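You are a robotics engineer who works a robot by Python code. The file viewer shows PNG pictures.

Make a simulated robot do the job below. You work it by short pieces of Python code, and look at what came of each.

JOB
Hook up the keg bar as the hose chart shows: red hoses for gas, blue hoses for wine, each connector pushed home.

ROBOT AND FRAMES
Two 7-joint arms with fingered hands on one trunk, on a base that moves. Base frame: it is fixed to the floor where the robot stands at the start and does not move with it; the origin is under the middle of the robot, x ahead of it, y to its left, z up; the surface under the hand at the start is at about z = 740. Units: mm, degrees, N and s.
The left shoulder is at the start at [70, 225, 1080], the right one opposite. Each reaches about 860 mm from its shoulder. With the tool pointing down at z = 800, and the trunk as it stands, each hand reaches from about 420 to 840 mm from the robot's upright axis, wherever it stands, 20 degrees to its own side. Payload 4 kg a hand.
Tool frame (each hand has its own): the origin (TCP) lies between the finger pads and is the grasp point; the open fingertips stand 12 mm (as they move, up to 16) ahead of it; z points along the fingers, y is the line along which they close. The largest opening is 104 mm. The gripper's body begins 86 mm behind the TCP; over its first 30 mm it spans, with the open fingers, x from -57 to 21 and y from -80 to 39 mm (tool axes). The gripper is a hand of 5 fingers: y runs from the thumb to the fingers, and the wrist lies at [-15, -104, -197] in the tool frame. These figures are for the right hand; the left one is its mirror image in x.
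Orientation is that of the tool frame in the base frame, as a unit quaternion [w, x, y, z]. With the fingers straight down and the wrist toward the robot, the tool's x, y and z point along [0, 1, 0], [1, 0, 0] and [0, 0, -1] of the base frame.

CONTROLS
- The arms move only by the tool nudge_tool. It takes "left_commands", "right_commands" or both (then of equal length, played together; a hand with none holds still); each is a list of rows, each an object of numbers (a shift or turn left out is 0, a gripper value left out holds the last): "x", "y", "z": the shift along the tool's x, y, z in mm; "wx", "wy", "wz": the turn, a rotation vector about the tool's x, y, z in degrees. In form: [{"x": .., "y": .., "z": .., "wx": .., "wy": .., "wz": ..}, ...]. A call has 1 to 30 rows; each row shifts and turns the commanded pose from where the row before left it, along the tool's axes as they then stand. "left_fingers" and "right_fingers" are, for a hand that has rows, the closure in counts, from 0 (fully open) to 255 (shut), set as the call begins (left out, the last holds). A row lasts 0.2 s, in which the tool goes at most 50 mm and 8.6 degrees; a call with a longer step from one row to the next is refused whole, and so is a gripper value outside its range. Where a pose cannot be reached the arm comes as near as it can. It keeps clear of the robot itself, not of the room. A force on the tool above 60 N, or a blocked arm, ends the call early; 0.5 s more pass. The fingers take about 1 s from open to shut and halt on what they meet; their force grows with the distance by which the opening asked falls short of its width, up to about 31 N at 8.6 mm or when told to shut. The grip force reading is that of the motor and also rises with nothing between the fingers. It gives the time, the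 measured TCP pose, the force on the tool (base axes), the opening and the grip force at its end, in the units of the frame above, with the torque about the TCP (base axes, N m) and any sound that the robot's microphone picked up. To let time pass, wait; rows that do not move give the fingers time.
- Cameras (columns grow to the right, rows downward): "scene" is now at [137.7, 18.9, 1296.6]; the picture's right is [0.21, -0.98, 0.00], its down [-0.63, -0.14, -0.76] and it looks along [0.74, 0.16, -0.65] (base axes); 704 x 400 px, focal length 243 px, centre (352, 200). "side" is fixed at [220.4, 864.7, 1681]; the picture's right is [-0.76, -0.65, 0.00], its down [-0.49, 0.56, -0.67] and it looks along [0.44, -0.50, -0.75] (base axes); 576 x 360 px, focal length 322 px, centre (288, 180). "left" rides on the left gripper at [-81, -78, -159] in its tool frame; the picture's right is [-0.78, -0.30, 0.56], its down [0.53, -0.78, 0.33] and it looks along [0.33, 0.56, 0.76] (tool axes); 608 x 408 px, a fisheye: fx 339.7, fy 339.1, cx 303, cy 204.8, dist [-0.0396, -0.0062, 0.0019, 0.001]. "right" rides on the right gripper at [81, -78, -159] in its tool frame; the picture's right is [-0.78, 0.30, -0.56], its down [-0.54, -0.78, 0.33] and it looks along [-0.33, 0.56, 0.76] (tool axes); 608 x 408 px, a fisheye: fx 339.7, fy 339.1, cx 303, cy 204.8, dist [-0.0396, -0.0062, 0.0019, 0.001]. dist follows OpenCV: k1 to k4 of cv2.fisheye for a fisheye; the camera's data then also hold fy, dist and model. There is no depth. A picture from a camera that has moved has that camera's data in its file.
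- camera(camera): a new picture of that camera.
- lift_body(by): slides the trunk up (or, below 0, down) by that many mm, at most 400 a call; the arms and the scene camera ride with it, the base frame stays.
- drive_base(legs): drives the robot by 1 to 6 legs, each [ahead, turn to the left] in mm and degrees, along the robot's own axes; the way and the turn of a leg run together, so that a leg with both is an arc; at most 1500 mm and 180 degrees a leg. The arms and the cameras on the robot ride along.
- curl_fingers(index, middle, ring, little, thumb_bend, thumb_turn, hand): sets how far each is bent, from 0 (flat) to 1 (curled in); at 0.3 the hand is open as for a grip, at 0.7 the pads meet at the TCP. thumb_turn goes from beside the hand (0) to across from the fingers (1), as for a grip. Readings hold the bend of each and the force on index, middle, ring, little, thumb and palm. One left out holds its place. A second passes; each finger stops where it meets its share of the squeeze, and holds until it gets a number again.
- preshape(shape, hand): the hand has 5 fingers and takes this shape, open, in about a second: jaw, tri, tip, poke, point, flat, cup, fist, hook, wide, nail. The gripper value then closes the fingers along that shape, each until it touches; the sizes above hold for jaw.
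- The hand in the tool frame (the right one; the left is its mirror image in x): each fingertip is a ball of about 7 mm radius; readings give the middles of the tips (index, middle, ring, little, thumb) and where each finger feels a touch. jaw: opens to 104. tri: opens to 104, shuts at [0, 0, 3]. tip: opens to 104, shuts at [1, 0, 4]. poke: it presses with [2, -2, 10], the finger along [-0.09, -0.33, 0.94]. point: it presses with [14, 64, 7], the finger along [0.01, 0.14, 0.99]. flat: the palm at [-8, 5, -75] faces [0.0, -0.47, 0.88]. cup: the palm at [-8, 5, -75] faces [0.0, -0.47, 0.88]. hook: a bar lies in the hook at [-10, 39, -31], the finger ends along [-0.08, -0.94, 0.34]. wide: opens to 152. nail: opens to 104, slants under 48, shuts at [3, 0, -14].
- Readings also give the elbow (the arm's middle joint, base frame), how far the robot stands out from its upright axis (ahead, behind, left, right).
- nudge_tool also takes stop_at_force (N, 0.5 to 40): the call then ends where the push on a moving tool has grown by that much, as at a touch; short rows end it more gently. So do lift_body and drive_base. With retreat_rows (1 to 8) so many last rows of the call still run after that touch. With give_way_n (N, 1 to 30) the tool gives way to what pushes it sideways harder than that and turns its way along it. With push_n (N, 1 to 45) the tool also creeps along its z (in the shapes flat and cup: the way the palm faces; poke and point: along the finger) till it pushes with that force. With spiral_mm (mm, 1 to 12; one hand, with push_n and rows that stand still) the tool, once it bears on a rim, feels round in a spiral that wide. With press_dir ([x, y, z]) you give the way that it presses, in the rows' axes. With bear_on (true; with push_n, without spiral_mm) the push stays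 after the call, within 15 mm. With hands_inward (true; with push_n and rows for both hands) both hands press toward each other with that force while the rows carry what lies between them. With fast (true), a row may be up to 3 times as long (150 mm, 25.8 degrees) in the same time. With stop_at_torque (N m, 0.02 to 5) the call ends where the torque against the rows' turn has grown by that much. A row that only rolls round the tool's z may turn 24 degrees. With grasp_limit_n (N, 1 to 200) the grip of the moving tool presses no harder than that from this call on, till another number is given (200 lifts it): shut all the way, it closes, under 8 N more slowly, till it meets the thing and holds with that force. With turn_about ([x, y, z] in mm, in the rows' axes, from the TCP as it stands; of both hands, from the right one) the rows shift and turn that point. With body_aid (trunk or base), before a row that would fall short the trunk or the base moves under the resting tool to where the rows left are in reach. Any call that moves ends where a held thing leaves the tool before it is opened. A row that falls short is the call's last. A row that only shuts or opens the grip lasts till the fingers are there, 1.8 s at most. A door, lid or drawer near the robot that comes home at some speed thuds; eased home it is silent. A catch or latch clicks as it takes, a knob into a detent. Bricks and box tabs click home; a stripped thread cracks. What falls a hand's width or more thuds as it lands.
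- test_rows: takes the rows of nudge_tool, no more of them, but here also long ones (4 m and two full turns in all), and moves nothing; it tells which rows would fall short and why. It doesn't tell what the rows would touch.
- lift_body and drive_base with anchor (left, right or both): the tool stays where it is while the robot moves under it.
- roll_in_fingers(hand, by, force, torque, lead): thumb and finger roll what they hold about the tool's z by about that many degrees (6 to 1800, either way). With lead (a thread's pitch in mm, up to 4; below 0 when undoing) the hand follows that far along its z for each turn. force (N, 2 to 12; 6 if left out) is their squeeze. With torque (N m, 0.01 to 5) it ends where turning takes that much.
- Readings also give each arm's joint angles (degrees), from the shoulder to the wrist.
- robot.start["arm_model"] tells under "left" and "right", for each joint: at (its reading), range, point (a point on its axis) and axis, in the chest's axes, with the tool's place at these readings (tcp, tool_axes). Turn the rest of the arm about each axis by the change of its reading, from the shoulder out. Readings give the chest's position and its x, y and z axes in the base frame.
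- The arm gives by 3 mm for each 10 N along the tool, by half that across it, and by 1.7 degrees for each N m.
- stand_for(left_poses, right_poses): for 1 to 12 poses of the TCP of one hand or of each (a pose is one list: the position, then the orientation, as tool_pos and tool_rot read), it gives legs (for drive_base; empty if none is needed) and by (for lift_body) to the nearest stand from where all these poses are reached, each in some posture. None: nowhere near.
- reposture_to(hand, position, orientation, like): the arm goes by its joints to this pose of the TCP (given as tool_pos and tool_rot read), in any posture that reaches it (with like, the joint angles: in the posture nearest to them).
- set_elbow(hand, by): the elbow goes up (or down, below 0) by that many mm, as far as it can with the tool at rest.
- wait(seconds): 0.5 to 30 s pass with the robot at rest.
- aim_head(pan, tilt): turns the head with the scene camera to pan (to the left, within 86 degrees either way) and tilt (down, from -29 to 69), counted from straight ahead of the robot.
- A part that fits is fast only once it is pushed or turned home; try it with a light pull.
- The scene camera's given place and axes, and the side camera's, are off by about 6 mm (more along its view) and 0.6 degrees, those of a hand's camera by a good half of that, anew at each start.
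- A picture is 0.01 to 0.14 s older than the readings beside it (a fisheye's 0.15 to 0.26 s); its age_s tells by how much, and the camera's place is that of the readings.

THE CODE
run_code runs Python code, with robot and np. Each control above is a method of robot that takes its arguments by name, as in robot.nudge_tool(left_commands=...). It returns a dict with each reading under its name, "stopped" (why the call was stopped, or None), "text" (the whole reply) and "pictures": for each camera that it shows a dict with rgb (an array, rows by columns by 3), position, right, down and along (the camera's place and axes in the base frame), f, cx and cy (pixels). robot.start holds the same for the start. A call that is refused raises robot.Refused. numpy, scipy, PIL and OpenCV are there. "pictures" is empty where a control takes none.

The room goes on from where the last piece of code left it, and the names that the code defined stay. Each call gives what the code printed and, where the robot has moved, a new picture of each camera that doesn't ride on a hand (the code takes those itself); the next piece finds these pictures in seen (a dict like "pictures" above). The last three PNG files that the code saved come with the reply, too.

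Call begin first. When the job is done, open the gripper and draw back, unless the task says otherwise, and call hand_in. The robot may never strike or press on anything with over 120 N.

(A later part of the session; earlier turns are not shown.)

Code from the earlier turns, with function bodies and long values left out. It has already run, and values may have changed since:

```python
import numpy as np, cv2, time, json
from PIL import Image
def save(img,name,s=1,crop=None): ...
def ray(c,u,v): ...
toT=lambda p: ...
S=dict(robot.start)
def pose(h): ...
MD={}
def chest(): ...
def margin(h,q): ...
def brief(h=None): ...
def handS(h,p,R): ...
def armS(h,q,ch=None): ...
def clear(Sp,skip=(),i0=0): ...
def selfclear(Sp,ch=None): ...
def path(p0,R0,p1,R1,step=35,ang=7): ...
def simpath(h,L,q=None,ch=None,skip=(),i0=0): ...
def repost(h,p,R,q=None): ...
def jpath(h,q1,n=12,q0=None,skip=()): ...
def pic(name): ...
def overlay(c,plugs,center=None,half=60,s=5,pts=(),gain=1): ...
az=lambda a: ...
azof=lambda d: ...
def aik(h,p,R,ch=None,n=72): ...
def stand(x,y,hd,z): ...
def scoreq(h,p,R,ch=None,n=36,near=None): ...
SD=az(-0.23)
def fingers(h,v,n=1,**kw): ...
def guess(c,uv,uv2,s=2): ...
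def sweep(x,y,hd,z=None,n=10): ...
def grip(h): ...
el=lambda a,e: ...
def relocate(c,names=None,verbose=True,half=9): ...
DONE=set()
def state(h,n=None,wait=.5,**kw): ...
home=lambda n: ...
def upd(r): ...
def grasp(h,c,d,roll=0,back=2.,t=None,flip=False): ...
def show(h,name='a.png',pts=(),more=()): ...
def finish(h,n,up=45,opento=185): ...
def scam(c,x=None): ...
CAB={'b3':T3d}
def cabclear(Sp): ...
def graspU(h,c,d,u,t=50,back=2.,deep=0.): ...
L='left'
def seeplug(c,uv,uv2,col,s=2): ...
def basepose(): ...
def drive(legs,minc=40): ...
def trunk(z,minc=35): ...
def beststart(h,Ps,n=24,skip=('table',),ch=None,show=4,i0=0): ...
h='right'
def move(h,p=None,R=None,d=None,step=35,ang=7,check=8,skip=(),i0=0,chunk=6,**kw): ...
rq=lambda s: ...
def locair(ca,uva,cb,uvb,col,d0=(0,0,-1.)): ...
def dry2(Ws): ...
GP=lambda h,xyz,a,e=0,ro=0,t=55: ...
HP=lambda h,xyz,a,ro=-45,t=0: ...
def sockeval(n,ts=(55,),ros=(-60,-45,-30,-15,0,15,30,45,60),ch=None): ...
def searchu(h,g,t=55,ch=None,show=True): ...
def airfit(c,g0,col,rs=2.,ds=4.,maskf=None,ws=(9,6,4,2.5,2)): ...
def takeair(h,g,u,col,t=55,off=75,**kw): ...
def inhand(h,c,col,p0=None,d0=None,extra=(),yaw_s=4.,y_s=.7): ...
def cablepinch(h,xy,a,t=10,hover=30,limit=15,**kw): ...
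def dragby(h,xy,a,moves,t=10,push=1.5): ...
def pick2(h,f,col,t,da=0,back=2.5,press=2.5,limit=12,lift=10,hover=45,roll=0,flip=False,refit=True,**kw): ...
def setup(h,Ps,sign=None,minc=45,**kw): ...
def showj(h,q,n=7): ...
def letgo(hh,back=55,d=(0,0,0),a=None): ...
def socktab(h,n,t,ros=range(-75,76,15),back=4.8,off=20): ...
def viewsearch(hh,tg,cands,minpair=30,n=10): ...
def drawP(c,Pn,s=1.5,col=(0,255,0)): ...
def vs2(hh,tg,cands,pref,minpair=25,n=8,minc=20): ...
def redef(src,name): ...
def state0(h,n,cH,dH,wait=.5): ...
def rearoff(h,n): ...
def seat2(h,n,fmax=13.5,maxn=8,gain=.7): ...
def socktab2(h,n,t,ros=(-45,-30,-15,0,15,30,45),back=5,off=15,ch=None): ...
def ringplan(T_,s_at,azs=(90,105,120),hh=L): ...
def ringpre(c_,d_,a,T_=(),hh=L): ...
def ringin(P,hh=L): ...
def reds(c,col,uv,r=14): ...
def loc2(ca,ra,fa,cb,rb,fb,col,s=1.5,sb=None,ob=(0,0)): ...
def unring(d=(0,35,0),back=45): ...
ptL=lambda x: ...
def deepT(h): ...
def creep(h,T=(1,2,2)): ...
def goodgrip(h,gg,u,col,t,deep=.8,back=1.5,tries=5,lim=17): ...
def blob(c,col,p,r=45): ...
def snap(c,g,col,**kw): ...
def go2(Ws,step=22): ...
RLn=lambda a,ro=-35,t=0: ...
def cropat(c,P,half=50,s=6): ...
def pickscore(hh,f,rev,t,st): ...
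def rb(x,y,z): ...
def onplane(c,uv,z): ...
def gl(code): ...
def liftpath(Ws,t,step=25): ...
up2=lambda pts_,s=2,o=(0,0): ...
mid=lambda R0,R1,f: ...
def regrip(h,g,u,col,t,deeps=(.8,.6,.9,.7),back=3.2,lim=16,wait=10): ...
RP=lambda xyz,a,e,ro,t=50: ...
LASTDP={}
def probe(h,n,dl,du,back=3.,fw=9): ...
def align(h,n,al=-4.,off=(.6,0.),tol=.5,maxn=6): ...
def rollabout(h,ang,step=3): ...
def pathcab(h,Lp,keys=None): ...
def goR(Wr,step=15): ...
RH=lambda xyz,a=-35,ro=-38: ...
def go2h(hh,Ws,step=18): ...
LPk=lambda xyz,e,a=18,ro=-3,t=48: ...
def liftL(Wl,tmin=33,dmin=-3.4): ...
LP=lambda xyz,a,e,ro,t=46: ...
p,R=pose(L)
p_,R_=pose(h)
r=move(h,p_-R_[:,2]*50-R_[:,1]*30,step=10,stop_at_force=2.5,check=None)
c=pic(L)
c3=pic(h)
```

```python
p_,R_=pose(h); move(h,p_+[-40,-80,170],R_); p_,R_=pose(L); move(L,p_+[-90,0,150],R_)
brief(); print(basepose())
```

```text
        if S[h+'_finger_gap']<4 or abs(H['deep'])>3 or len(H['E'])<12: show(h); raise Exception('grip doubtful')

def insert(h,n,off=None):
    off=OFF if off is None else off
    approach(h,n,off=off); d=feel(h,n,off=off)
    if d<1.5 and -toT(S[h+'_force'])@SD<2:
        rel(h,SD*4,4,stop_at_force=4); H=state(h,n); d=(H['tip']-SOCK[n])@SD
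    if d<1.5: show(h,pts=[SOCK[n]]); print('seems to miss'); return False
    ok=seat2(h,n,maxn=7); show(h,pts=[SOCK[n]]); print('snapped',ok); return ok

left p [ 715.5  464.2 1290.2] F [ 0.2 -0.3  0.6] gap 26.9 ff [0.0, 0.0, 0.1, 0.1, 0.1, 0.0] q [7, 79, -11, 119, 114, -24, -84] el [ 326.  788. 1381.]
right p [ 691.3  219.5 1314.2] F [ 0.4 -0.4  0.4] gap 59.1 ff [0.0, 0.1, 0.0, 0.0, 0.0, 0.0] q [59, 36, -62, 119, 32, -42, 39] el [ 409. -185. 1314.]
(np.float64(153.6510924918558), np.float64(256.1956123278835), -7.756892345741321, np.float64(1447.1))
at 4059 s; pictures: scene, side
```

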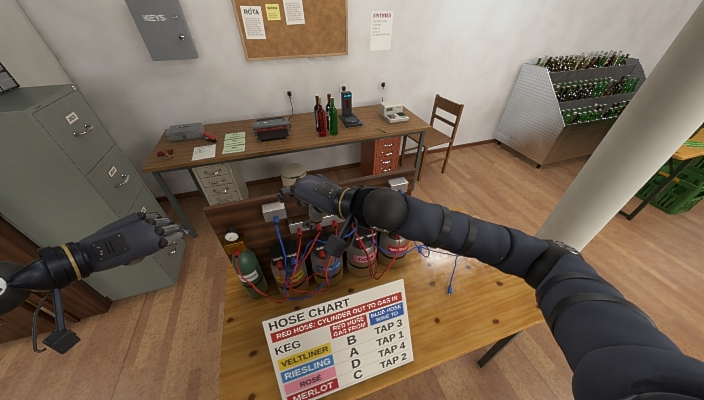

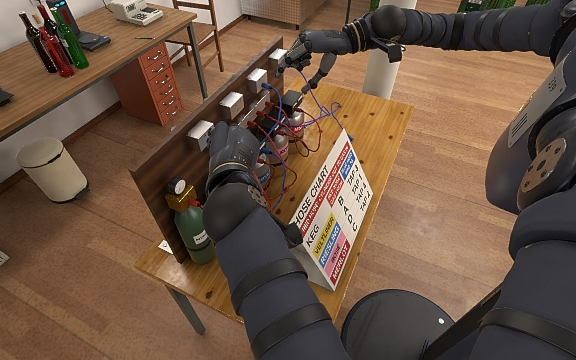

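```python
drive([(0,-79),(256,0),(0,81)]); LASTDP.clear(); brief()
cs=scam(pic('scene')); Image.fromarray(cs['rgb']).resize((1408,800),Image.LANCZOS).save('b.png')
```

```text
sweep (177.4, 'plugs', 1, 'left') to 168 1 -6
base [ 173.4    1.2   -4.4 1446.7] None
left p [ 721.4  241.9 1289.9] F [ 0.6  0.3 -0.4] gap 26.9 ff [0.0, 0.1, 0.1, 0.0, 0.0, 0.1] q [7, 79, -11, 118, 113, -24, -84] el [ 311.  542. 1382.]
right p [ 711.2   -3.5 1313.4] F [-0.2 -1.6 -0.2] gap 59.1 ff [0.1, 0.0, 0.0, 0.0, 0.0, 0.0] q [59, 36, -62, 119, 32, -42, 38] el [ 451. -424. 1310.]
at 4068 s; pictures: scene, side, b.png
```

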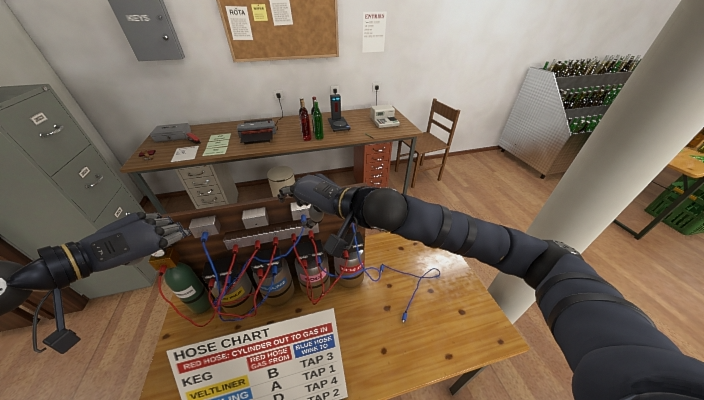

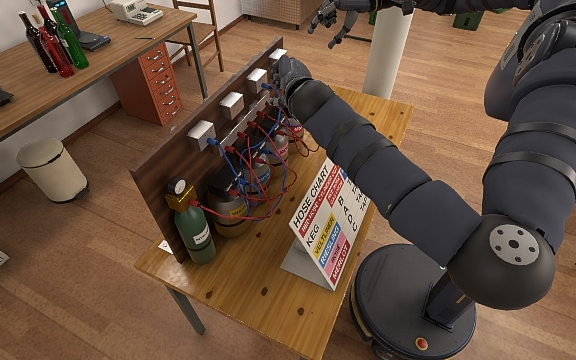

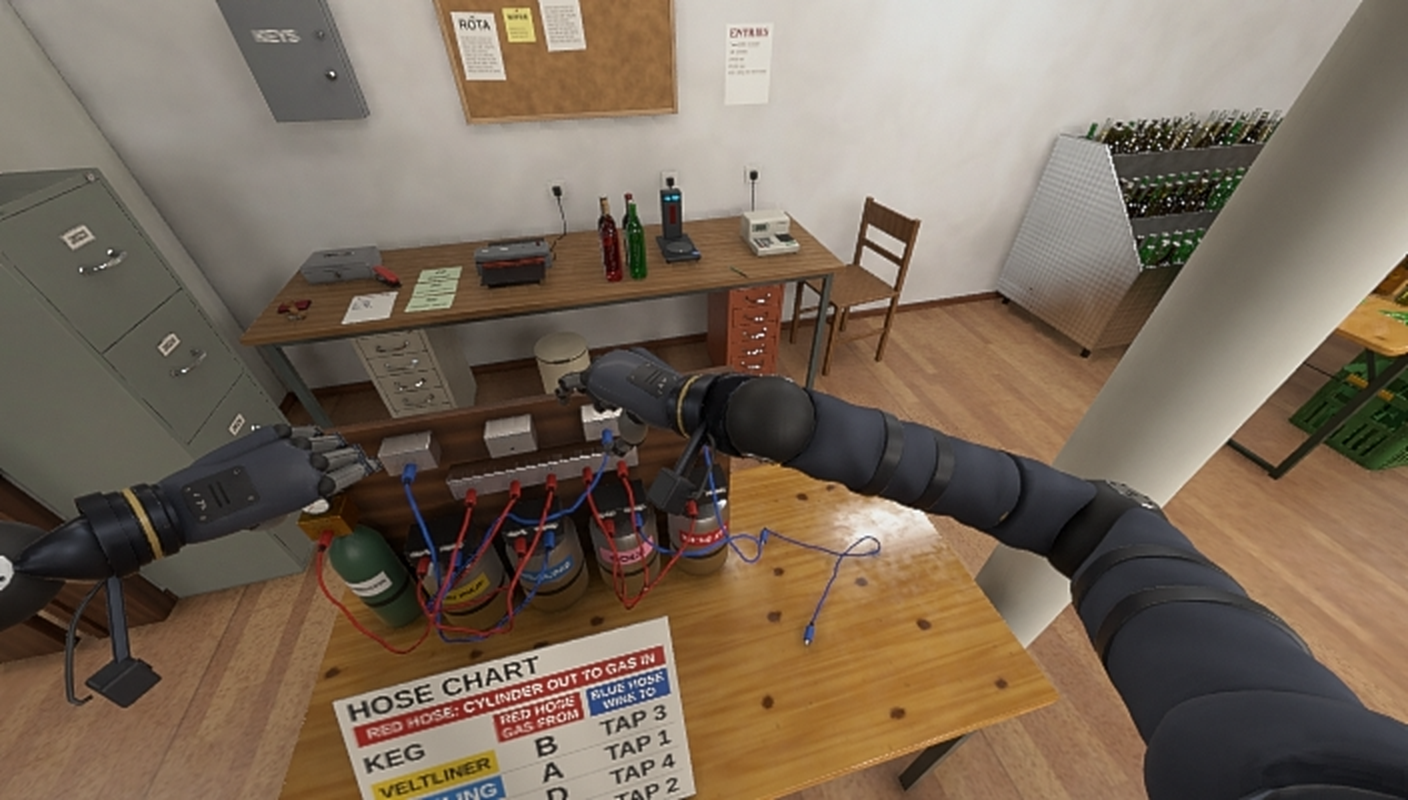

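```python
for t in (38,46): socktab2(h,'W4',t,ros=(-60,-45,-30,-15,0,15,30,45,60))
socktab2(h,'T2',46,ros=(-45,-30,-15,0,15,30))
socktab2(L,'W4',42,ros=(-60,-45,-30,-15,0,15,30))
print(CAB['b3'][::4].round().astype(int).tolist())
f0=guess(cs,(808,634),(815,612),2); print(f0)
```

```text
W4 38 -60 (19.7, 'heads', 6) cab b3 10 3 score -99
W4 38 -45 (20.4, 'heads', 2) cab b3 1 3 score -99
W4 38 -30 (20.3, 'heads', 2) cab b3 -1 3 score -99
W4 38 -15 (15.4, 'plugs', 2) cab b3 -11 4 score 40
W4 38 0 (8.3, 'plugs', 2) cab b3 -9 9 score 45
W4 38 15 (3.3, 'plugs', 2) cab b3 -14 9 score 45
W4 38 30 (-4.6, 'plugs', 3) cab b3 1 13 score 45
W4 38 45 (-8.6, 'plugs', 5) cab r4 -3 5 score 40
W4 38 60 (-8.6, 'plugs', 6) cab b3 -10 11 score 32
W4 46 -60 (20.3, 'kegs', 10) cab b3 6 3 score -99
W4 46 -45 (22.1, 'heads', 2) cab b3 -2 3 score -99
W4 46 -30 (21.9, 'plugs', 2) cab b3 -2 4 score 24
W4 46 -15 (14.5, 'plugs', 2) cab b3 -11 4 score 45
W4 46 0 (8.1, 'plugs', 2) cab b3 -9 9 score 45
W4 46 15 (3.6, 'plugs', 3) cab b3 -14 9 score 45
W4 46 30 (-2.1, 'plugs', 3) cab b3 1 9 score 45
W4 46 45 (-9.1, 'plugs', 5) cab r4 -2 5 score 44
W4 46 60 (-6.3, 'plugs', 5) cab r4 -7 6 score 36
T2 46 -45 (20.9, 'taps', 2) cab b1 22 15 score 16
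T2 46 -30 (20.8, 'taps', 2) cab b1 47 11 score 20
T2 46 -15 (20.8, 'taps', 2) cab b1 59 11 score 19
T2 46 0 (20.8, 'taps', 2) cab b1 72 11 score 14
T2 46 15 (18.6, 'taps', 6) cab r2 70 0 score 6
T2 46 30 (19.4, 'taps', 6) cab r2 67 0 score -99
W4 42 -60 (5.8, 'kegs', 10) cab r4 -39 17 score -99
W4 42 -45 (-2.5, 'chart', 17) cab b3 -14 4 score -99
W4 42 -30 (-1.7, 'plugs', 10) cab b3 -7 9 score -99
W4 42 -15 (2.1, 'plugs', 10) cab b3 -18 9 score 14
W4 42 0 (9.4, 'plugs', 10) cab b3 0 9 score 11
W4 42 15 (17.6, 'plugs', 10) cab b3 1 11 score -99
W4 42 30 (22.1, 'heads', 10) cab b3 -9 11 score -99
[[760, -74, 966], [750, -96, 962], [741, -115, 967], [736, -139, 970], [738, -163, 969], [742, -192, 966], [742, -221, 958], [720, -229, 921], [736, -196, 950], [762, -182, 987], [781, -178, 1016], [797, -174, 1043], [812, -175, 1064], [827, -176, 1082], [842, -173, 1099], [858, -172, 1108]]
Traceback (most recent call last):
  File "code540", line 5, in <module>
    f0=guess(cs,(808,634),(815,612),2); print(f0)
  File "code24", line 3, in guess
    a=onplane(c,(uv[0]+.5)/s-.5,(uv[1]+.5)/s-.5,748); b=onplane(c,(uv2[0]+.5)/s-.5,(uv2[1]+.5)/s-.5,748); d=a-b; return a,d/np.linalg.norm(d)
TypeError: onplane() takes 3 positional arguments but 4 were given
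at 4068 s; pictures: none, as the robot has not moved
```

```python
def onpl(c,u,v,z):
    o,d=ray(c,u,v); return o+d*(z-o[2])/d[2]
def guess(c,uv,uv2,s=2):
    a=onpl(c,(uv[0]+.5)/s-.5,(uv[1]+.5)/s-.5,748); b=onpl(c,(uv2[0]+.5)/s-.5,(uv2[1]+.5)/s-.5,748); d=a-b; return a,d/np.linalg.norm(d)
f0=guess(cs,(808,634),(815,612),2); print(f0,azof(f0[1])); print(guess(cs,(765,535),(760,555),2))
```

```text
(array([ 651.6, -321.8,  748. ]), array([-0.8,  0.7,  0. ])) 139.17106093005248
(array([ 878. , -319.8,  748. ]), array([ 0.8, -0.5,  0. ]))
at 4068 s; pictures: none, as the robot has not moved
```

```python
a0=-35
ch=stand(*basepose()[:3],1300)
Ps=[grasp(h,(640,-330,1150),az(a0),0,t=45,back=0),grasp(h,(652,-322,900),az(a0),0,t=45,back=0),grasp(h,(652,-322,748),az(a0),0,t=45,back=0),
    grasp(h,(680,-330,900),el(a0,-15),0,t=45,back=0),grasp(h,(690,-320,1100),el(a0+10,-35),0,t=45,back=0),grasp(h,(660,-260,1355),el(a0+20,-55),0,t=45,back=0)]
out=beststart(h,Ps,ch=ch,show=6)
for o in out[:6]: print(o[1].round())
print(sweep(*basepose()[:3],1300))
```

```text
(135.1, 'plugs', 1, 'left')
at 4068 s; pictures: none, as the robot has not moved
```

```python
for P in Ps: 
    sc_,q=scoreq(h,*P,ch=ch,n=18); print(P[0].round(),round(sc_),None if q is None else q.round(),clear(handS(h,*P),skip=('table',)))
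```

```text
[ 638. -329. 1152.] 7 [-24. 104.  19. 137.  44. -39.   7.] (246.8, 'plugs', 2)
[ 650. -321.  902.] 28 [ 11.  62. -46. 116.   3. -33.  -0.] (184.8, 'kegs', 2)
[ 650. -321.  750.] 45 [  7.  46. -49.  88. -26. -17.  16.] (184.0, 'kegs', 6)
[ 679. -329.  903.] 37 [ 43.  66. -73. 107.  38. -28.  -8.] (161.2, 'kegs', 3)
[ 689. -320. 1103.] 43 [ 71.  66. -65. 101. 100. -63. -43.] (187.3, 'plugs', 6)
[ 661. -260. 1358.] 25 [ 128.   46. -107.   73.  -34.   90.  136.] (303.0, 'taps', 7)
at 4068 s; pictures: none, as the robot has not moved
```

```python
Ps=[grasp(h,(690,-330,1020),el(a0,-10),0,t=45,back=0),grasp(h,(652,-322,860),az(a0),0,t=45,back=0),grasp(h,(652,-322,748),az(a0),0,t=45,back=0),
    grasp(h,(690,-330,900),el(a0,-15),0,t=45,back=0),grasp(h,(700,-320,1060),el(a0+10,-35),0,t=45,back=0),grasp(h,(670,-260,1210),el(a0+20,-55),0,t=45,back=0)]
out=beststart(h,Ps,ch=ch,show=6)
for o in out[:6]: print(o[1].round())
P1=(Ps[0][0]+[0,0,146.7],Ps[0][1])
for o in out[:4]: print(jpath(h,o[1]))
```

```text
37.3 [ 45.  71. -59. 119.  47. -42. -15.] (151.3, 'heads', 6) mg 25 self 183 [ 97.  53. -81.  85. 125. -84. -41.] 
25.1 [ 23.  62. -30. 119.  48. -52. -27.] (151.2, 'heads', 6) mg 17 self 158 [ 75.  47. -47.  85. 109. -98. -34.] 
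10.1 [ 15.  50. -15. 119.  47. -62. -38.] (151.2, 'heads', 6) mg 7 self 140 [  67.   40.  -31.   85.   99. -108.  -31.] 
2.0 [  15.   50.  -15.  119. -133.   62.  142.] (151.2, 'heads', 6) mg 2 self 140 [ 67.  40. -31.  85. -81. 108. 149.] 
1.2 [  86.   73. -106.  119.   42.  -33.    1.] (151.1, 'heads', 6) mg 1 self 190 [ 123.   50. -121.   85.  146.  -72.  -54.] 
1.0 [ 12.  38.  -5. 119.  44. -71. -48.] (151.2, 'heads', 6) mg 1 self 119 [  64.   34.  -22.   85.   93. -114.  -31.] 
[ 45.  71. -59. 119.  47. -42. -15.]
[ 23.  62. -30. 119.  48. -52. -27.]
[ 15.  50. -15. 119.  47. -62. -38.]
[  15.   50.  -15.  119. -133.   62.  142.]
[  86.   73. -106.  119.   42.  -33.    1.]
[ 12.  38.  -5. 119.  44. -71. -48.]
((152.8, 'plugs', 0), 185, 190)
((153.0, 'plugs', 0), 185, 190)
((152.8, 'plugs', 0), 183, 190)
((179.7, 'plugs', 0), 183, 190)
at 4068 s; pictures: none, as the robot has not moved
```

```python
repost(h,*P1,out[0][1]); trunk(1300); fingers(h,186,3); brief()
upd(robot.wait(seconds=.5)); c=pic(h); cs=scam(pic('scene'))
Image.fromarray(c['rgb']).resize((1216,816),Image.LANCZOS).save('a.png')
Image.fromarray(cs['rgb']).resize((1408,800),Image.LANCZOS).save('b.png')
```

```text
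chest 1302.0 None
left p [ 721.2  241.1 1142.1] F [-0.4  0.6  0.1] gap 26.9 ff [0.0, 0.0, 0.1, 0.0, 0.1, 0.0] q [7, 78, -11, 118, 113, -24, -84] el [ 312.  538. 1232.]
right p [ 688.1 -328.1 1027.4] F [ 0.2  0.1 -0.7] gap 26.6 ff [0.0, 0.1, 0.0, 0.0, 0.0, 0.0] q [45, 71, -58, 119, 48, -43, -16] el [ 296. -540. 1220.]
at 4075 s; pictures: scene, side, a.png, b.png
```

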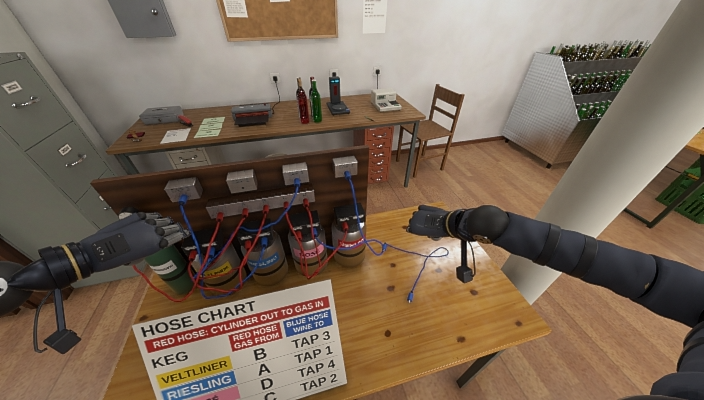

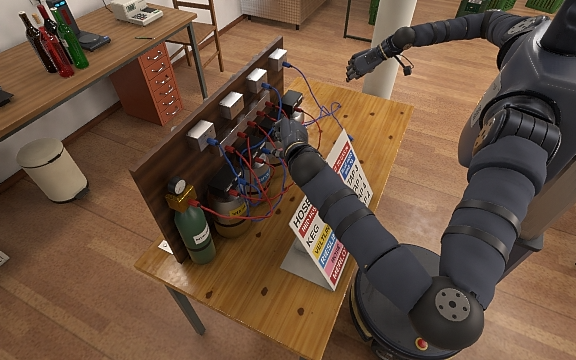

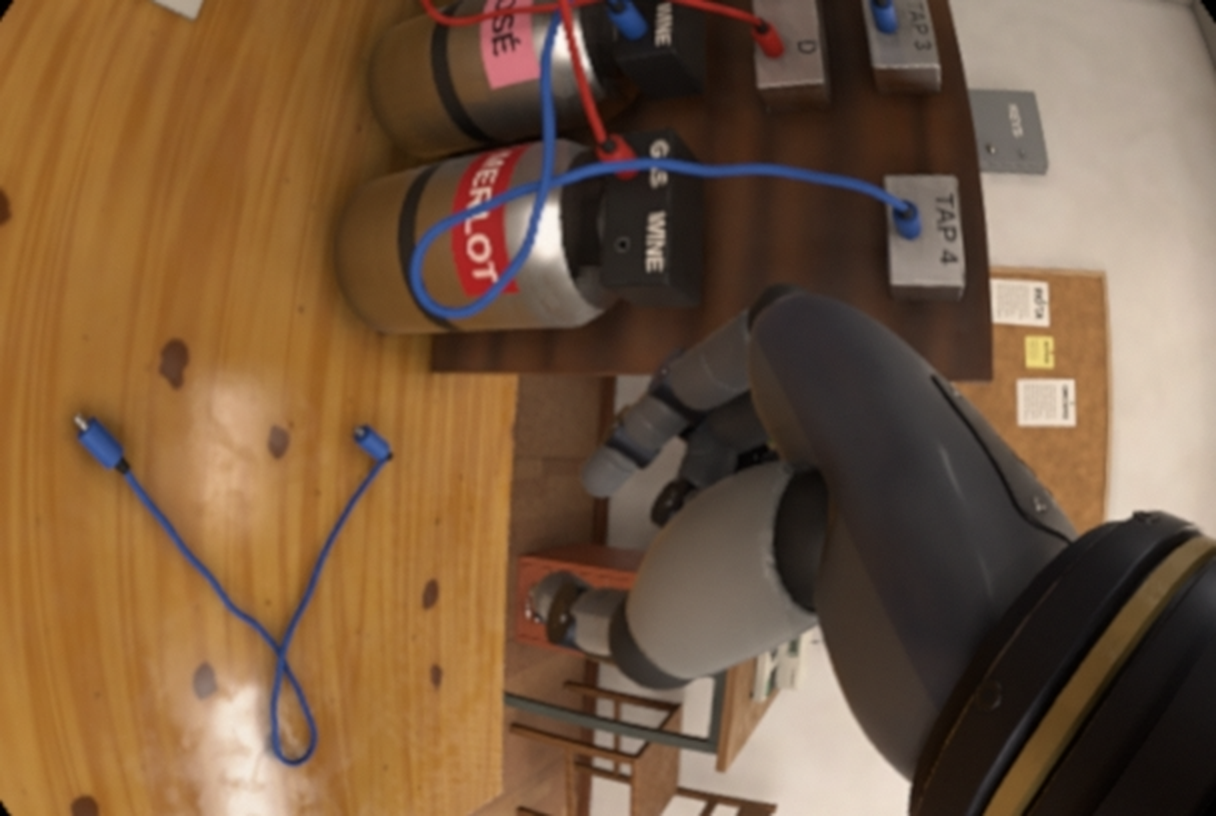

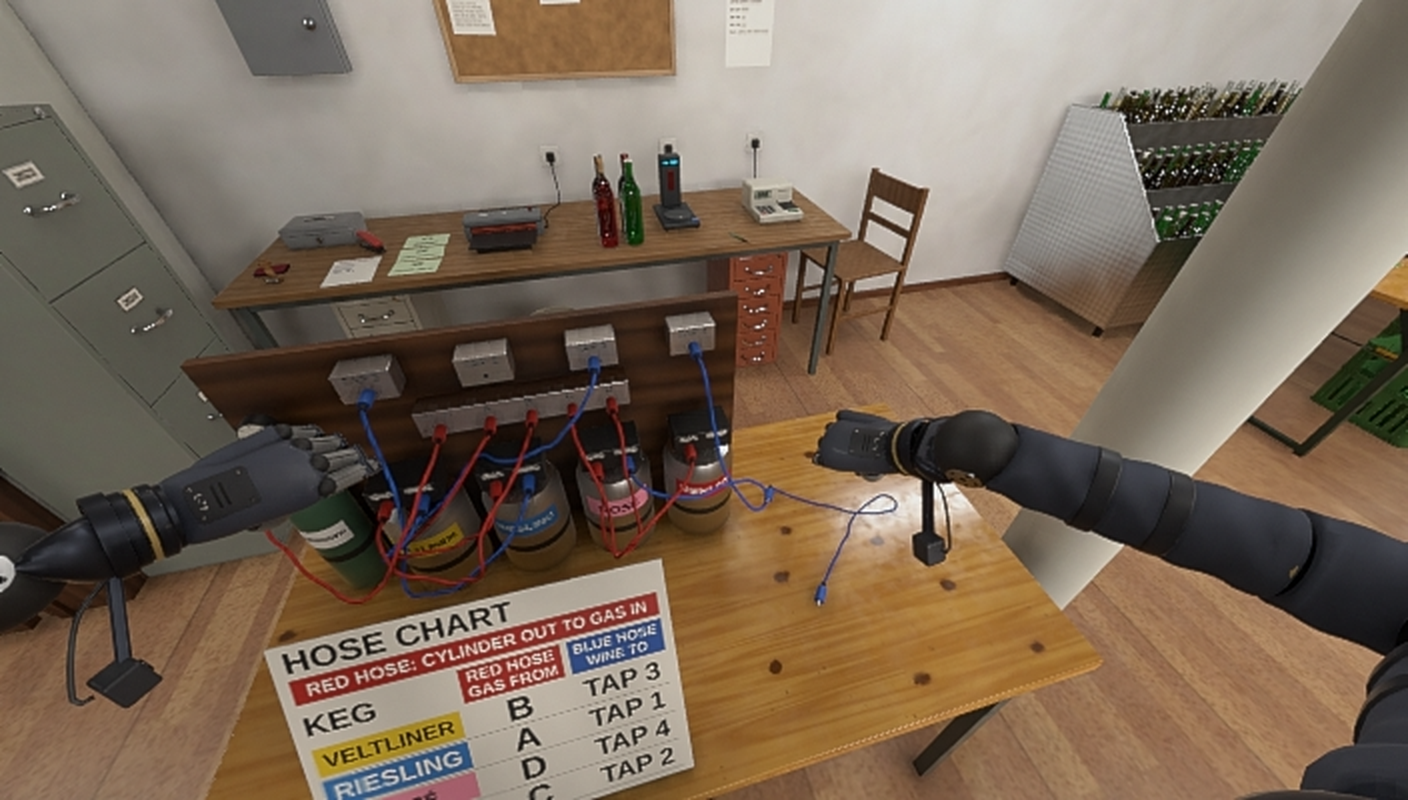

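```python
save(drawP(c,list(CAB['b3'])),'a.png')
x,y,hd,z=basepose()
for ro in (-30,-45,-60):
  P=grasp(h,home('W4')[0],SD,ro,t=42,back=3); print(ro,np.round(P[1][:,2],2),(P[0]+P[1]@[-15,-104,-197]).round(),clear(handS(h,*P),i0=2),cabclear(handS(h,*P))['b3'])
  for hd_ in (-20,-8,4):
    print('   hd',hd_,[(z_,round(scoreq(h,*P,ch=stand(x,y,hd_,z_),n=14)[0])) for z_ in (1150,1230,1310,1390)])
```

```text
-30 [ 0.7  0.4 -0.6] [ 705. -362. 1047.] (19.2, 'heads', 2) (0, 4)
   hd -20 [(1150, 45), (1230, 43), (1310, 35), (1390, -99)]
   hd -8 [(1150, 45), (1230, 45), (1310, 45), (1390, 37)]
   hd 4 [(1150, 45), (1230, 45), (1310, 45), (1390, 45)]
-45 [ 0.7  0.5 -0.5] [ 705. -379. 1000.] (19.2, 'heads', 2) (12, 3)
   hd -20 [(1150, 45), (1230, 40), (1310, -99), (1390, -99)]
   hd -8 [(1150, 45), (1230, 45), (1310, 45), (1390, -99)]
   hd 4 [(1150, 45), (1230, 45), (1310, 45), (1390, 38)]
-60 [ 0.7  0.6 -0.4] [ 705. -382.  951.] (18.9, 'kegs', 10) (17, 3)
   hd -20 [(1150, 42), (1230, 27), (1310, -99), (1390, -99)]
   hd -8 [(1150, 45), (1230, 45), (1310, 26), (1390, -99)]
   hd 4 [(1150, 45), (1230, 45), (1310, 45), (1390, -99)]
at 4075 s; pictures: a.png
```

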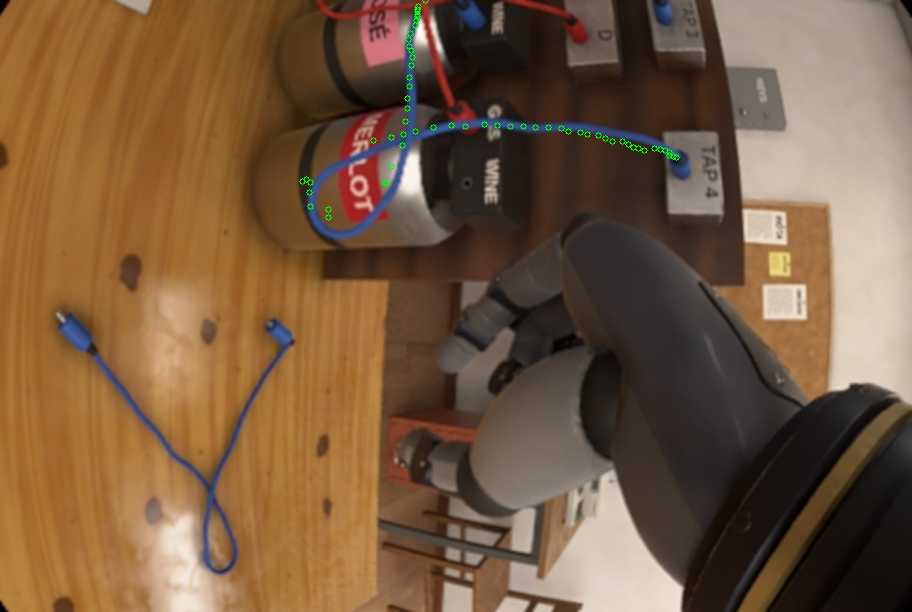

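```python
f=seeplug(c,(100,443),(128,472),'b'); save(overlay(c,[f],half=30,s=10),'a.png')
chH=stand(*basepose()[:3],1445)
PLs=[graspU(L,(690,60,1300),(0,0,-1.),az(100),t=0,back=0,deep=15),graspU(L,(665,-170,1150),(0,0,-1.),az(100),t=0,back=0,deep=15),graspU(L,(665,-240,1150),(0,0,-1.),az(100),t=0,back=0,deep=15),
     HP(L,(680,-200,1300),30,-30,-8),HP(L,(690,-180,1410),30,-30,-8)]
out=beststart(L,PLs,ch=chH,show=5)
for o in out[:4]: print(o[1].round(),jpath(L,o[1]))
```

```text
[ 652.  -322.4  747.9] 142.2 0.3 38
11.1 [  97.   56. -132.  124.  122.   45.   49.] (88.5, 'chart', 13) mg 8 self 122 [ 133.   12. -129.  101.  135.    5.    4.] 
9.8 [  74.   63. -105.  124.  125.   33.   37.] (88.5, 'chart', 13) mg 7 self 109 [ 131.   13. -127.  101.  157.    4.  -20.] 
0.9 [ 46.  62. -72. 124. 135.  23.  18.] (88.5, 'chart', 13) mg 1 self 68 [ 131.   14. -126.  101.  163.    4.  -26.] 
0.8 [  46.   62.  -72.  124.  -45.  -23. -162.] (88.5, 'chart', 13) mg 1 self 68 [ 134.   11. -131.  101.  -57.   -7. -162.] 
0.7 [  74.   63. -105.  124.  -55.  -33. -143.] (88.5, 'chart', 13) mg 1 self 106 [ 134.   11. -131.  101.  -57.   -7. -162.] 
[  97.   56. -132.  124.  122.   45.   49.] ((92.9, 'chart', 13), 204, 294)
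[  74.   63. -105.  124.  125.   33.   37.] ((92.9, 'chart', 13), 201, 312)
[ 46.  62. -72. 124. 135.  23.  18.] ((92.9, 'chart', 13), 196, 312)
[  46.   62.  -72.  124.  -45.  -23. -162.] ((80.6, 'chart', 18), 196, 312)
at 4075 s; pictures: a.png
```

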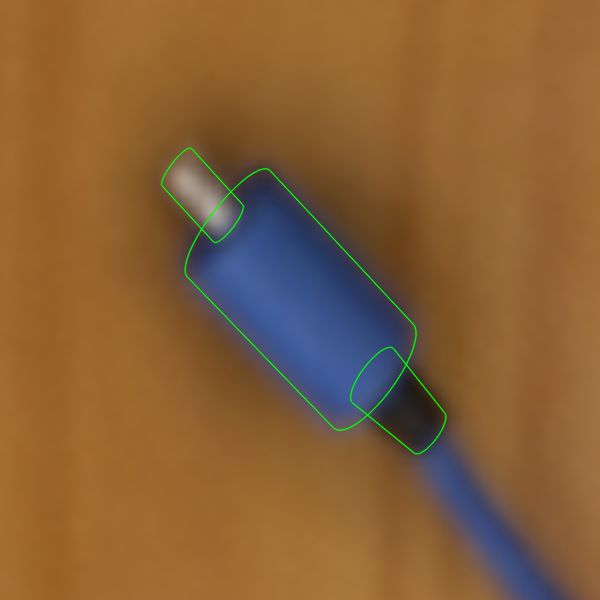

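```python
print(MD[L]['rng'].tolist())
for z_ in (1300,1370,1445):
    chz=stand(*basepose()[:3],z_); Q,E=aik(L,*PLs[0],chz,18)
    for q in Q:
        if margin(L,q)<20 or selfclear(armS(L,q,chz),chz)<40: continue
        q0=q.copy(); o=[]
        for a,b in zip(PLs,PLs[1:]):
            s=simpath(L,path(*a,*b,45,10),q=q,ch=chz); q=s['q']; o.append((s['margin'] if s['ok'] else 'X',round(s['clear'][0])))
        print(z_,q0.round().astype(int).tolist(),o,q.round().astype(int).tolist())
```

```text
[[-66.0, 170.0], [-23.0, 147.0], [-147.0, 147.0], [2.0, 144.0], [-164.0, 164.0], [-115.0, 115.0], [-172.0, 172.0]]
1445 [55, 63, -83, 124, 130, 26, 26] [(22, 88), (30, 99), (1, 122), (1, 270)] [131, 14, -126, 101, 163, 4, -26]
1445 [90, 59, -124, 124, 122, 41, 45] [(22, 88), (25, 99), (11, 122), (13, 270)] [132, 13, -128, 101, 142, 4, -3]
1445 [4, 25, -10, 124, -125, 32, -112] [(17, 88), (9, 99), (10, 122), (14, 255)] [72, 13, -53, 100, -120, 58, -158]
1445 [10, 42, -24, 124, -144, 19, -82] [(1, 88), (1, 99), (1, 122), (21, 270)] [82, 19, -66, 101, -115, 48, -151]
1445 [90, 59, -124, 124, -58, -41, -135] [(22, 88), (25, 99), (1, 122), (4, 270)] [134, 11, -131, 101, -57, -7, -162]
1445 [4, 25, -10, 124, 55, -32, 68] [(19, 88), (9, 99), (12, 122), (36, 255)] [72, 13, -53, 101, 60, -58, 22]
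1445 [10, 42, -24, 124, 36, -19, 98] [(22, 88), (11, 99), (16, 122), (42, 270)] [101, 23, -89, 101, 71, -30, 40]
at 4075 s; pictures: none, as the robot has not moved
```

```python
for a_ in (85,100):
  PLs=[graspU(L,(700,-40,1300),(0,0,-1.),az(a_),t=0,back=0,deep=15),graspU(L,(690,-180,1160),(0,0,-1.),az(a_),t=0,back=0,deep=15),graspU(L,(690,-245,1160),(0,0,-1.),az(a_),t=0,back=0,deep=15),
     HP(L,(700,-200,1300),30,-30,-8),HP(L,(700,-180,1410),30,-30,-8)]
  Q,E=aik(L,*PLs[0],chH,24)
  for q in Q:
        if margin(L,q)<20 or selfclear(armS(L,q,chH),chH)<40: continue
        q0=q.copy(); o=[]
        for a,b in zip(PLs,PLs[1:]):
            s=simpath(L,path(*a,*b,45,10),q=q,ch=chH); q=s['q']; o.append((s['margin'] if s['ok'] else 'X',round(s['clear'][0])))
        print(a_,q0.round().astype(int).tolist(),o,q.round().astype(int).tolist())
```

```text
85 [62, 47, -85, 112, 123, 14, 34] [(36, 95), (32, 95), (16, 120), (13, 259)] [130, 14, -126, 98, 151, 2, -15]
85 [79, 46, -107, 112, 113, 25, 53] [(36, 95), (30, 95), (12, 120), (14, 259)] [130, 13, -127, 98, 138, 3, -1]
85 [94, 41, -126, 112, 113, 37, 62] [(21, 95), (24, 95), (6, 120), (9, 259)] [131, 12, -128, 98, 122, 4, 16]
85 [17, 17, -21, 112, -113, 37, -125] [(12, 95), (10, 95), (5, 120), (7, 240)] [68, 10, -48, 98, -121, 62, -163]
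85 [23, 28, -32, 112, -113, 26, -116] [(36, 95), (26, 95), (9, 120), (10, 254)] [72, 13, -52, 98, -119, 58, -161]
85 [32, 37, -46, 112, -121, 14, -99] [(32, 95), (26, 95), (25, 120), (26, 259)] [97, 22, -85, 98, -107, 33, -146]
85 [45, 44, -64, 112, 3, -7, 145] [(29, 95), (26, 95), (27, 120), (23, 259)] [128, 14, -124, 98, 11, -2, 124]
85 [62, 47, -85, 112, -57, -14, -146] [(25, 95), (30, 95), (1, 120), (4, 259)] [131, 12, -128, 98, -58, -4, -164]
85 [79, 46, -107, 112, -67, -25, -127] [(36, 95), (30, 95), (1, 120), (4, 259)] [131, 12, -128, 98, -58, -4, -164]
85 [94, 41, -126, 112, -67, -37, -118] [(21, 95), (24, 95), (1, 120), (4, 259)] [131, 12, -128, 98, -58, -4, -163]
85 [17, 17, -21, 112, 67, -37, 55] [(26, 95), (18, 95), (21, 120), (33, 240)] [68, 10, -48, 98, 58, -62, 17]
85 [23, 28, -32, 112, 67, -26, 64] [(36, 95), (26, 95), (24, 120), (36, 254)] [72, 13, -52, 98, 61, -58, 19]
85 [32, 37, -46, 112, 58, -14, 81] [(36, 95), (26, 95), (29, 120), (44, 259)] [97, 22, -85, 98, 73, -33, 35]
100 [68, 45, -97, 119, 142, 40, 17] [(25, 99), (28, 104), (10, 123), (6, 259)] [129, 14, -126, 98, 158, 2, -22]
100 [85, 41, -116, 119, 139, 49, 32] [(26, 99), (25, 104), (13, 123), (15, 259)] [130, 13, -127, 98, 139, 3, -2]
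100 [85, 41, -116, 119, -41, -49, -148] [(24, 99), (25, 104), (1, 123), (4, 259)] [131, 12, -128, 98, -58, -4, -164]
100 [10, 10, -21, 119, 33, -36, 75] [(19, 99), (8, 104), (13, 123), (41, 259)] [84, 19, -68, 98, 67, -45, 27]
100 [15, 21, -31, 119, 22, -29, 97] [(21, 99), (10, 104), (16, 123), (39, 259)] [116, 20, -108, 98, 76, -15, 47]
100 [24, 31, -42, 119, 4, -26, 125] [(24, 99), (12, 104), (20, 123), (24, 259)] [128, 15, -123, 98, 37, -2, 97]
at 4075 s; pictures: none, as the robot has not moved
```

```python
qL=np.array([23,28,-32,112,67,-26,64.]); print(jpath(L,qL))
P0=graspU(L,(700,-40,1300),(0,0,-1.),az(85),t=0,back=0,deep=15); dz=1445-chest()[0][2]
j=jpath(L,qL)
if j[0][0]>45:
    repost(L,P0[0]-[0,0,dz],P0[1],qL); fingers(L,110,2)
brief()
fr=(f[0],-f[1]); print(azof(fr[1]))
move(h,*grasp(h,(f[0][0],f[0][1],860),fr[1],0,t=45,back=0),skip=('table',))
try: pick2(h,fr,'b',45,back=0,limit=17,press=1)
except Exception as e: print('EXC',e)
```

```text
((84.2, 'chart', 20), 124, 223)
left p [ 698.9  -52.5 1155.9] F [ 0.7  0.  -0.6] gap 57.1 ff [0.0, 0.0, 0.0, 0.0, 0.1, 0.0] q [64, 48, -88, 112, 123, 15, 36] el [ 491.  435. 1198.]
right p [ 688.  -328.3 1027.3] F [0.5 1.3 0. ] gap 26.9 ff [0.0, 0.0, 0.0, 0.0, 0.0, 0.1] q [45, 71, -58, 119, 48, -43, -16] el [ 299. -538. 1217.]
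-37.76303016555751
seen [ 653.8 -322.8  747.9] -38.4 0.36 65 shift [ 1.8 -0.4  0. ]
touch at [ 654.8 -318.8  751.5] want [ 651.9 -321.3  750.4] [0.0, 0.0, 0.0, 0.1, 0.8, 0.0]
pressed [ 0.5 -0.5  2.1] [0.4, 0.0, 0.0, 0.0, 1.8, 0.0]
closed [ 654.5 -317.4  750.8] [ 0.2 -0.4  3.6] 7.1 [20.3, 0.0, 0.0, 0.1, 16.7, 0.0] [746.9 748. ]
right t 4092.2 gap 5.7 [7.7, 0.0, 0.0, 0.1, 7.7, 0.0] tips [[0.8, 11.7, 5.9], [-8.3, -1.9, -58.9], [0.5, -14.6, 4.1]] touch [[0.8, 6.7, 4.0], None, None, None, [0.8, -9.8, 4.0]]
inhand n 42 rms 0.17 b 0.20 t 47.6 yaw 2.6 ahead -0.1 deep -0.7 az -36.0 el -2.7 gap 5.7
at 4092 s; pictures: scene, side, pick_right.png
```

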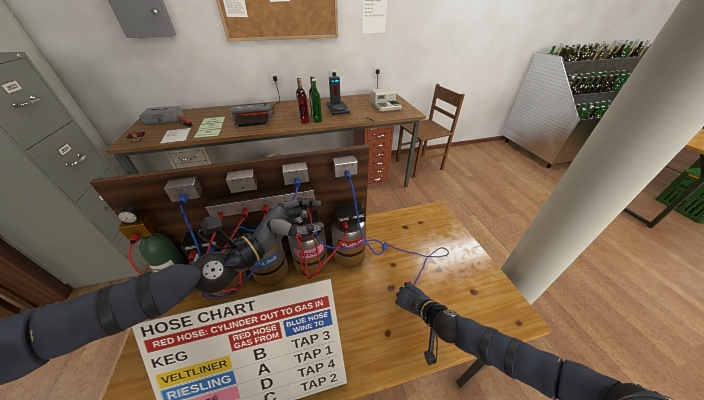

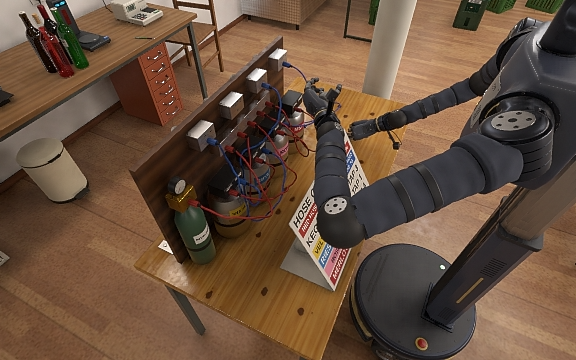

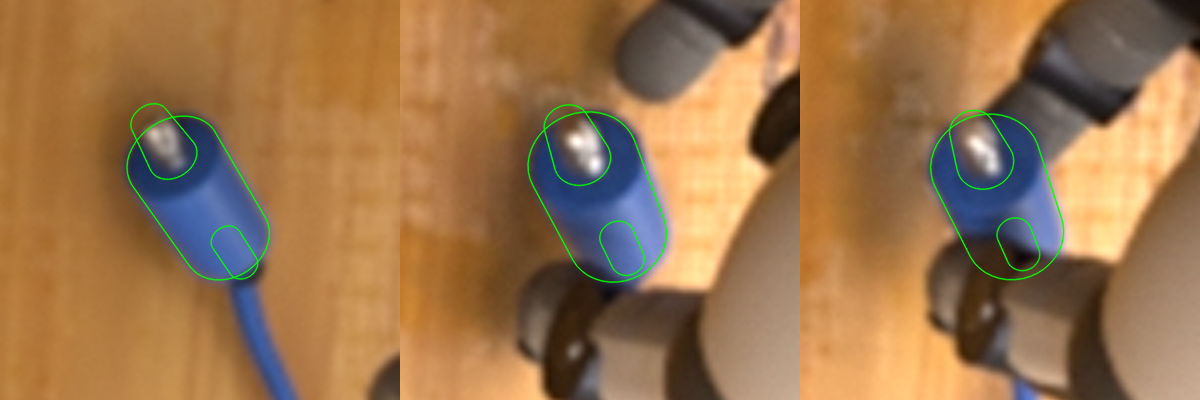

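```python
o=creep(h); grip(h); show(h)
```

```text
creep [(-1.19, np.float64(-0.7), np.float64(-0.1), 5.7, 7.7, 40), (-1.33, np.float64(-0.8), np.float64(-0.8), 6.1, 8.1, 41), (-1.28, np.float64(-0.8), np.float64(-0.5), 6.1, 8.2, 41)]
right t 4097.2 gap 6.1 [8.2, 0.0, 0.1, 0.0, 8.0, 0.0] tips [[0.8, 11.7, 5.9], [-8.3, -1.9, -58.9], [0.5, -14.6, 4.1]] touch [[0.8, 5.6, 3.9], None, None, None, [1.4, -9.2, 4.4]]
at 4097 s; pictures: scene, side, a.png
```

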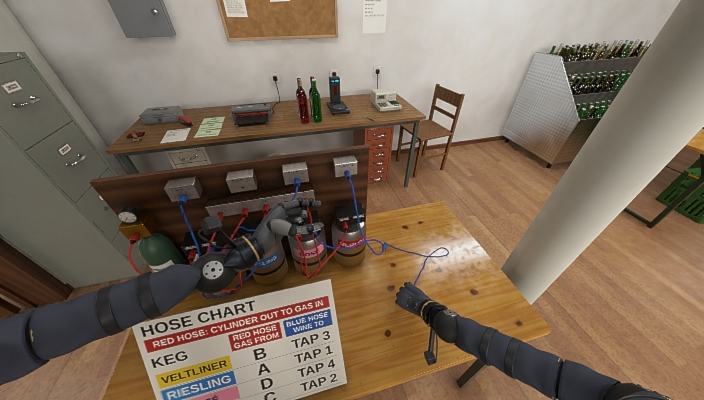

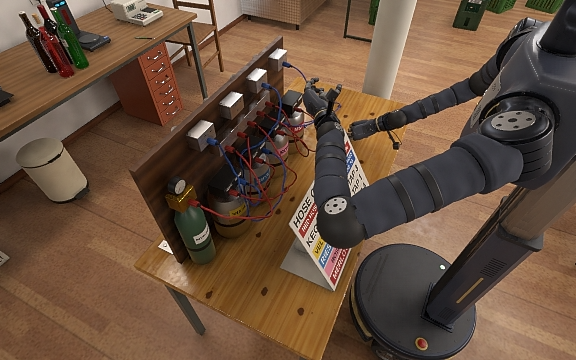

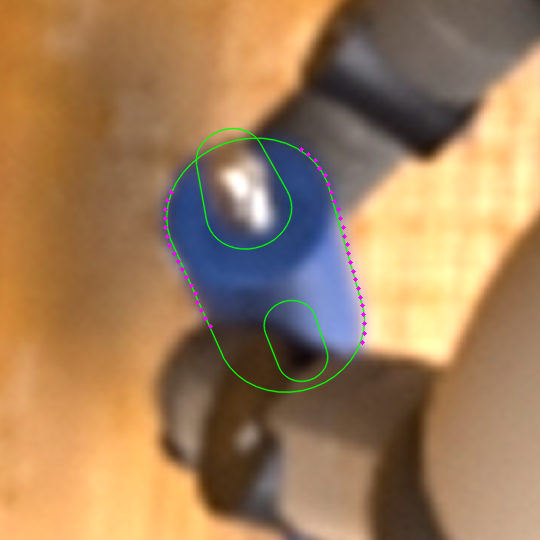

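```python
try:
    liftpath([((680,-345,820),-38,-15),((705,-370,920),-35,-32),((705,-365,1030),-28,-48),((690,-335,1130),-20,-55),((675,-300,1210),-15,-55)],45)
    trunk(1445); H=state(h); print(deepT(h))
except Exception as e: print('EXC',e)
upd(robot.wait(seconds=1)); cl_=pic(L); cs=scam(pic('scene'))
Image.fromarray(cl_['rgb']).resize((1216,816),Image.LANCZOS).save('a.png')
Image.fromarray(cs['rgb']).resize((1408,800),Image.LANCZOS).save('b.png'); brief()
```

```text
inhand n 41 rms 0.13 b 0.18 t 48.4 yaw -1.9 ahead -1.5 deep -0.2 az -39.9 el -18.4 gap 6.2
   deepT -1.09 11.0 [0.4 0.3 0.2] [ 37.  60. -74.  95.  25. -20.   1.]
inhand n 42 rms 0.11 b 0.07 t 48.5 yaw 0.2 ahead -3.1 deep -0.4 az -34.8 el -35.4 gap 5.3
   deepT -0.52 8.1 [-0.7  0.1 -0.2] [ 69.  64. -94.  89. 100. -30. -50.]
inhand n 39 rms 0.35 b -0.08 t 48.7 yaw 1.8 ahead -2.3 deep -0.3 az -25.0 el -51.8 gap 7.3
   deepT -0.21 8.4 [-0.2 -1.1 -1.3] [ 80.  61. -87.  79. 119. -63. -58.]
inhand n 40 rms 0.22 b 0.21 t 48.7 yaw 0.2 ahead -1.7 deep 0.1 az -19.4 el -58.5 gap 7.4
   deepT -0.32 8.1 [-0.1  0.7  0.4] [ 88.  57. -84.  76. 124. -81. -54.]
inhand n 27 rms 0.39 b 0.17 t 49.5 yaw 1.6 ahead -2.5 deep 0.1 az -12.0 el -59.6 gap 7.4
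   deepT -0.38 8.1 [-0.2 -0.1 -0.5] [ 97.  55. -83.  79. 127. -88. -48.]
chest 1443.0 None
inhand n 41 rms 0.30 b 0.16 t 52.3 yaw 1.5 ahead -3.4 deep 0.0 az -12.0 el -62.4 gap 7.9
-0.8283906511273335
left p [ 699.9  -52.9 1299.2] F [ 0.8  0.3 -0.8] gap 57.1 ff [0.0, 0.0, 0.1, 0.0, 0.0, 0.1] q [64, 48, -88, 112, 123, 15, 35] el [ 491.  433. 1342.]
right p [ 676.4 -302.6 1358.5] F [-0.6  0.1 -1.3] gap 7.9 ff [8.1, 0.1, 0.1, 0.0, 8.2, 0.0] q [98, 55, -84, 79, 127, -88, -48] el [ 406. -502. 1475.]
at 4111 s; pictures: scene, side, a.png, b.png
```

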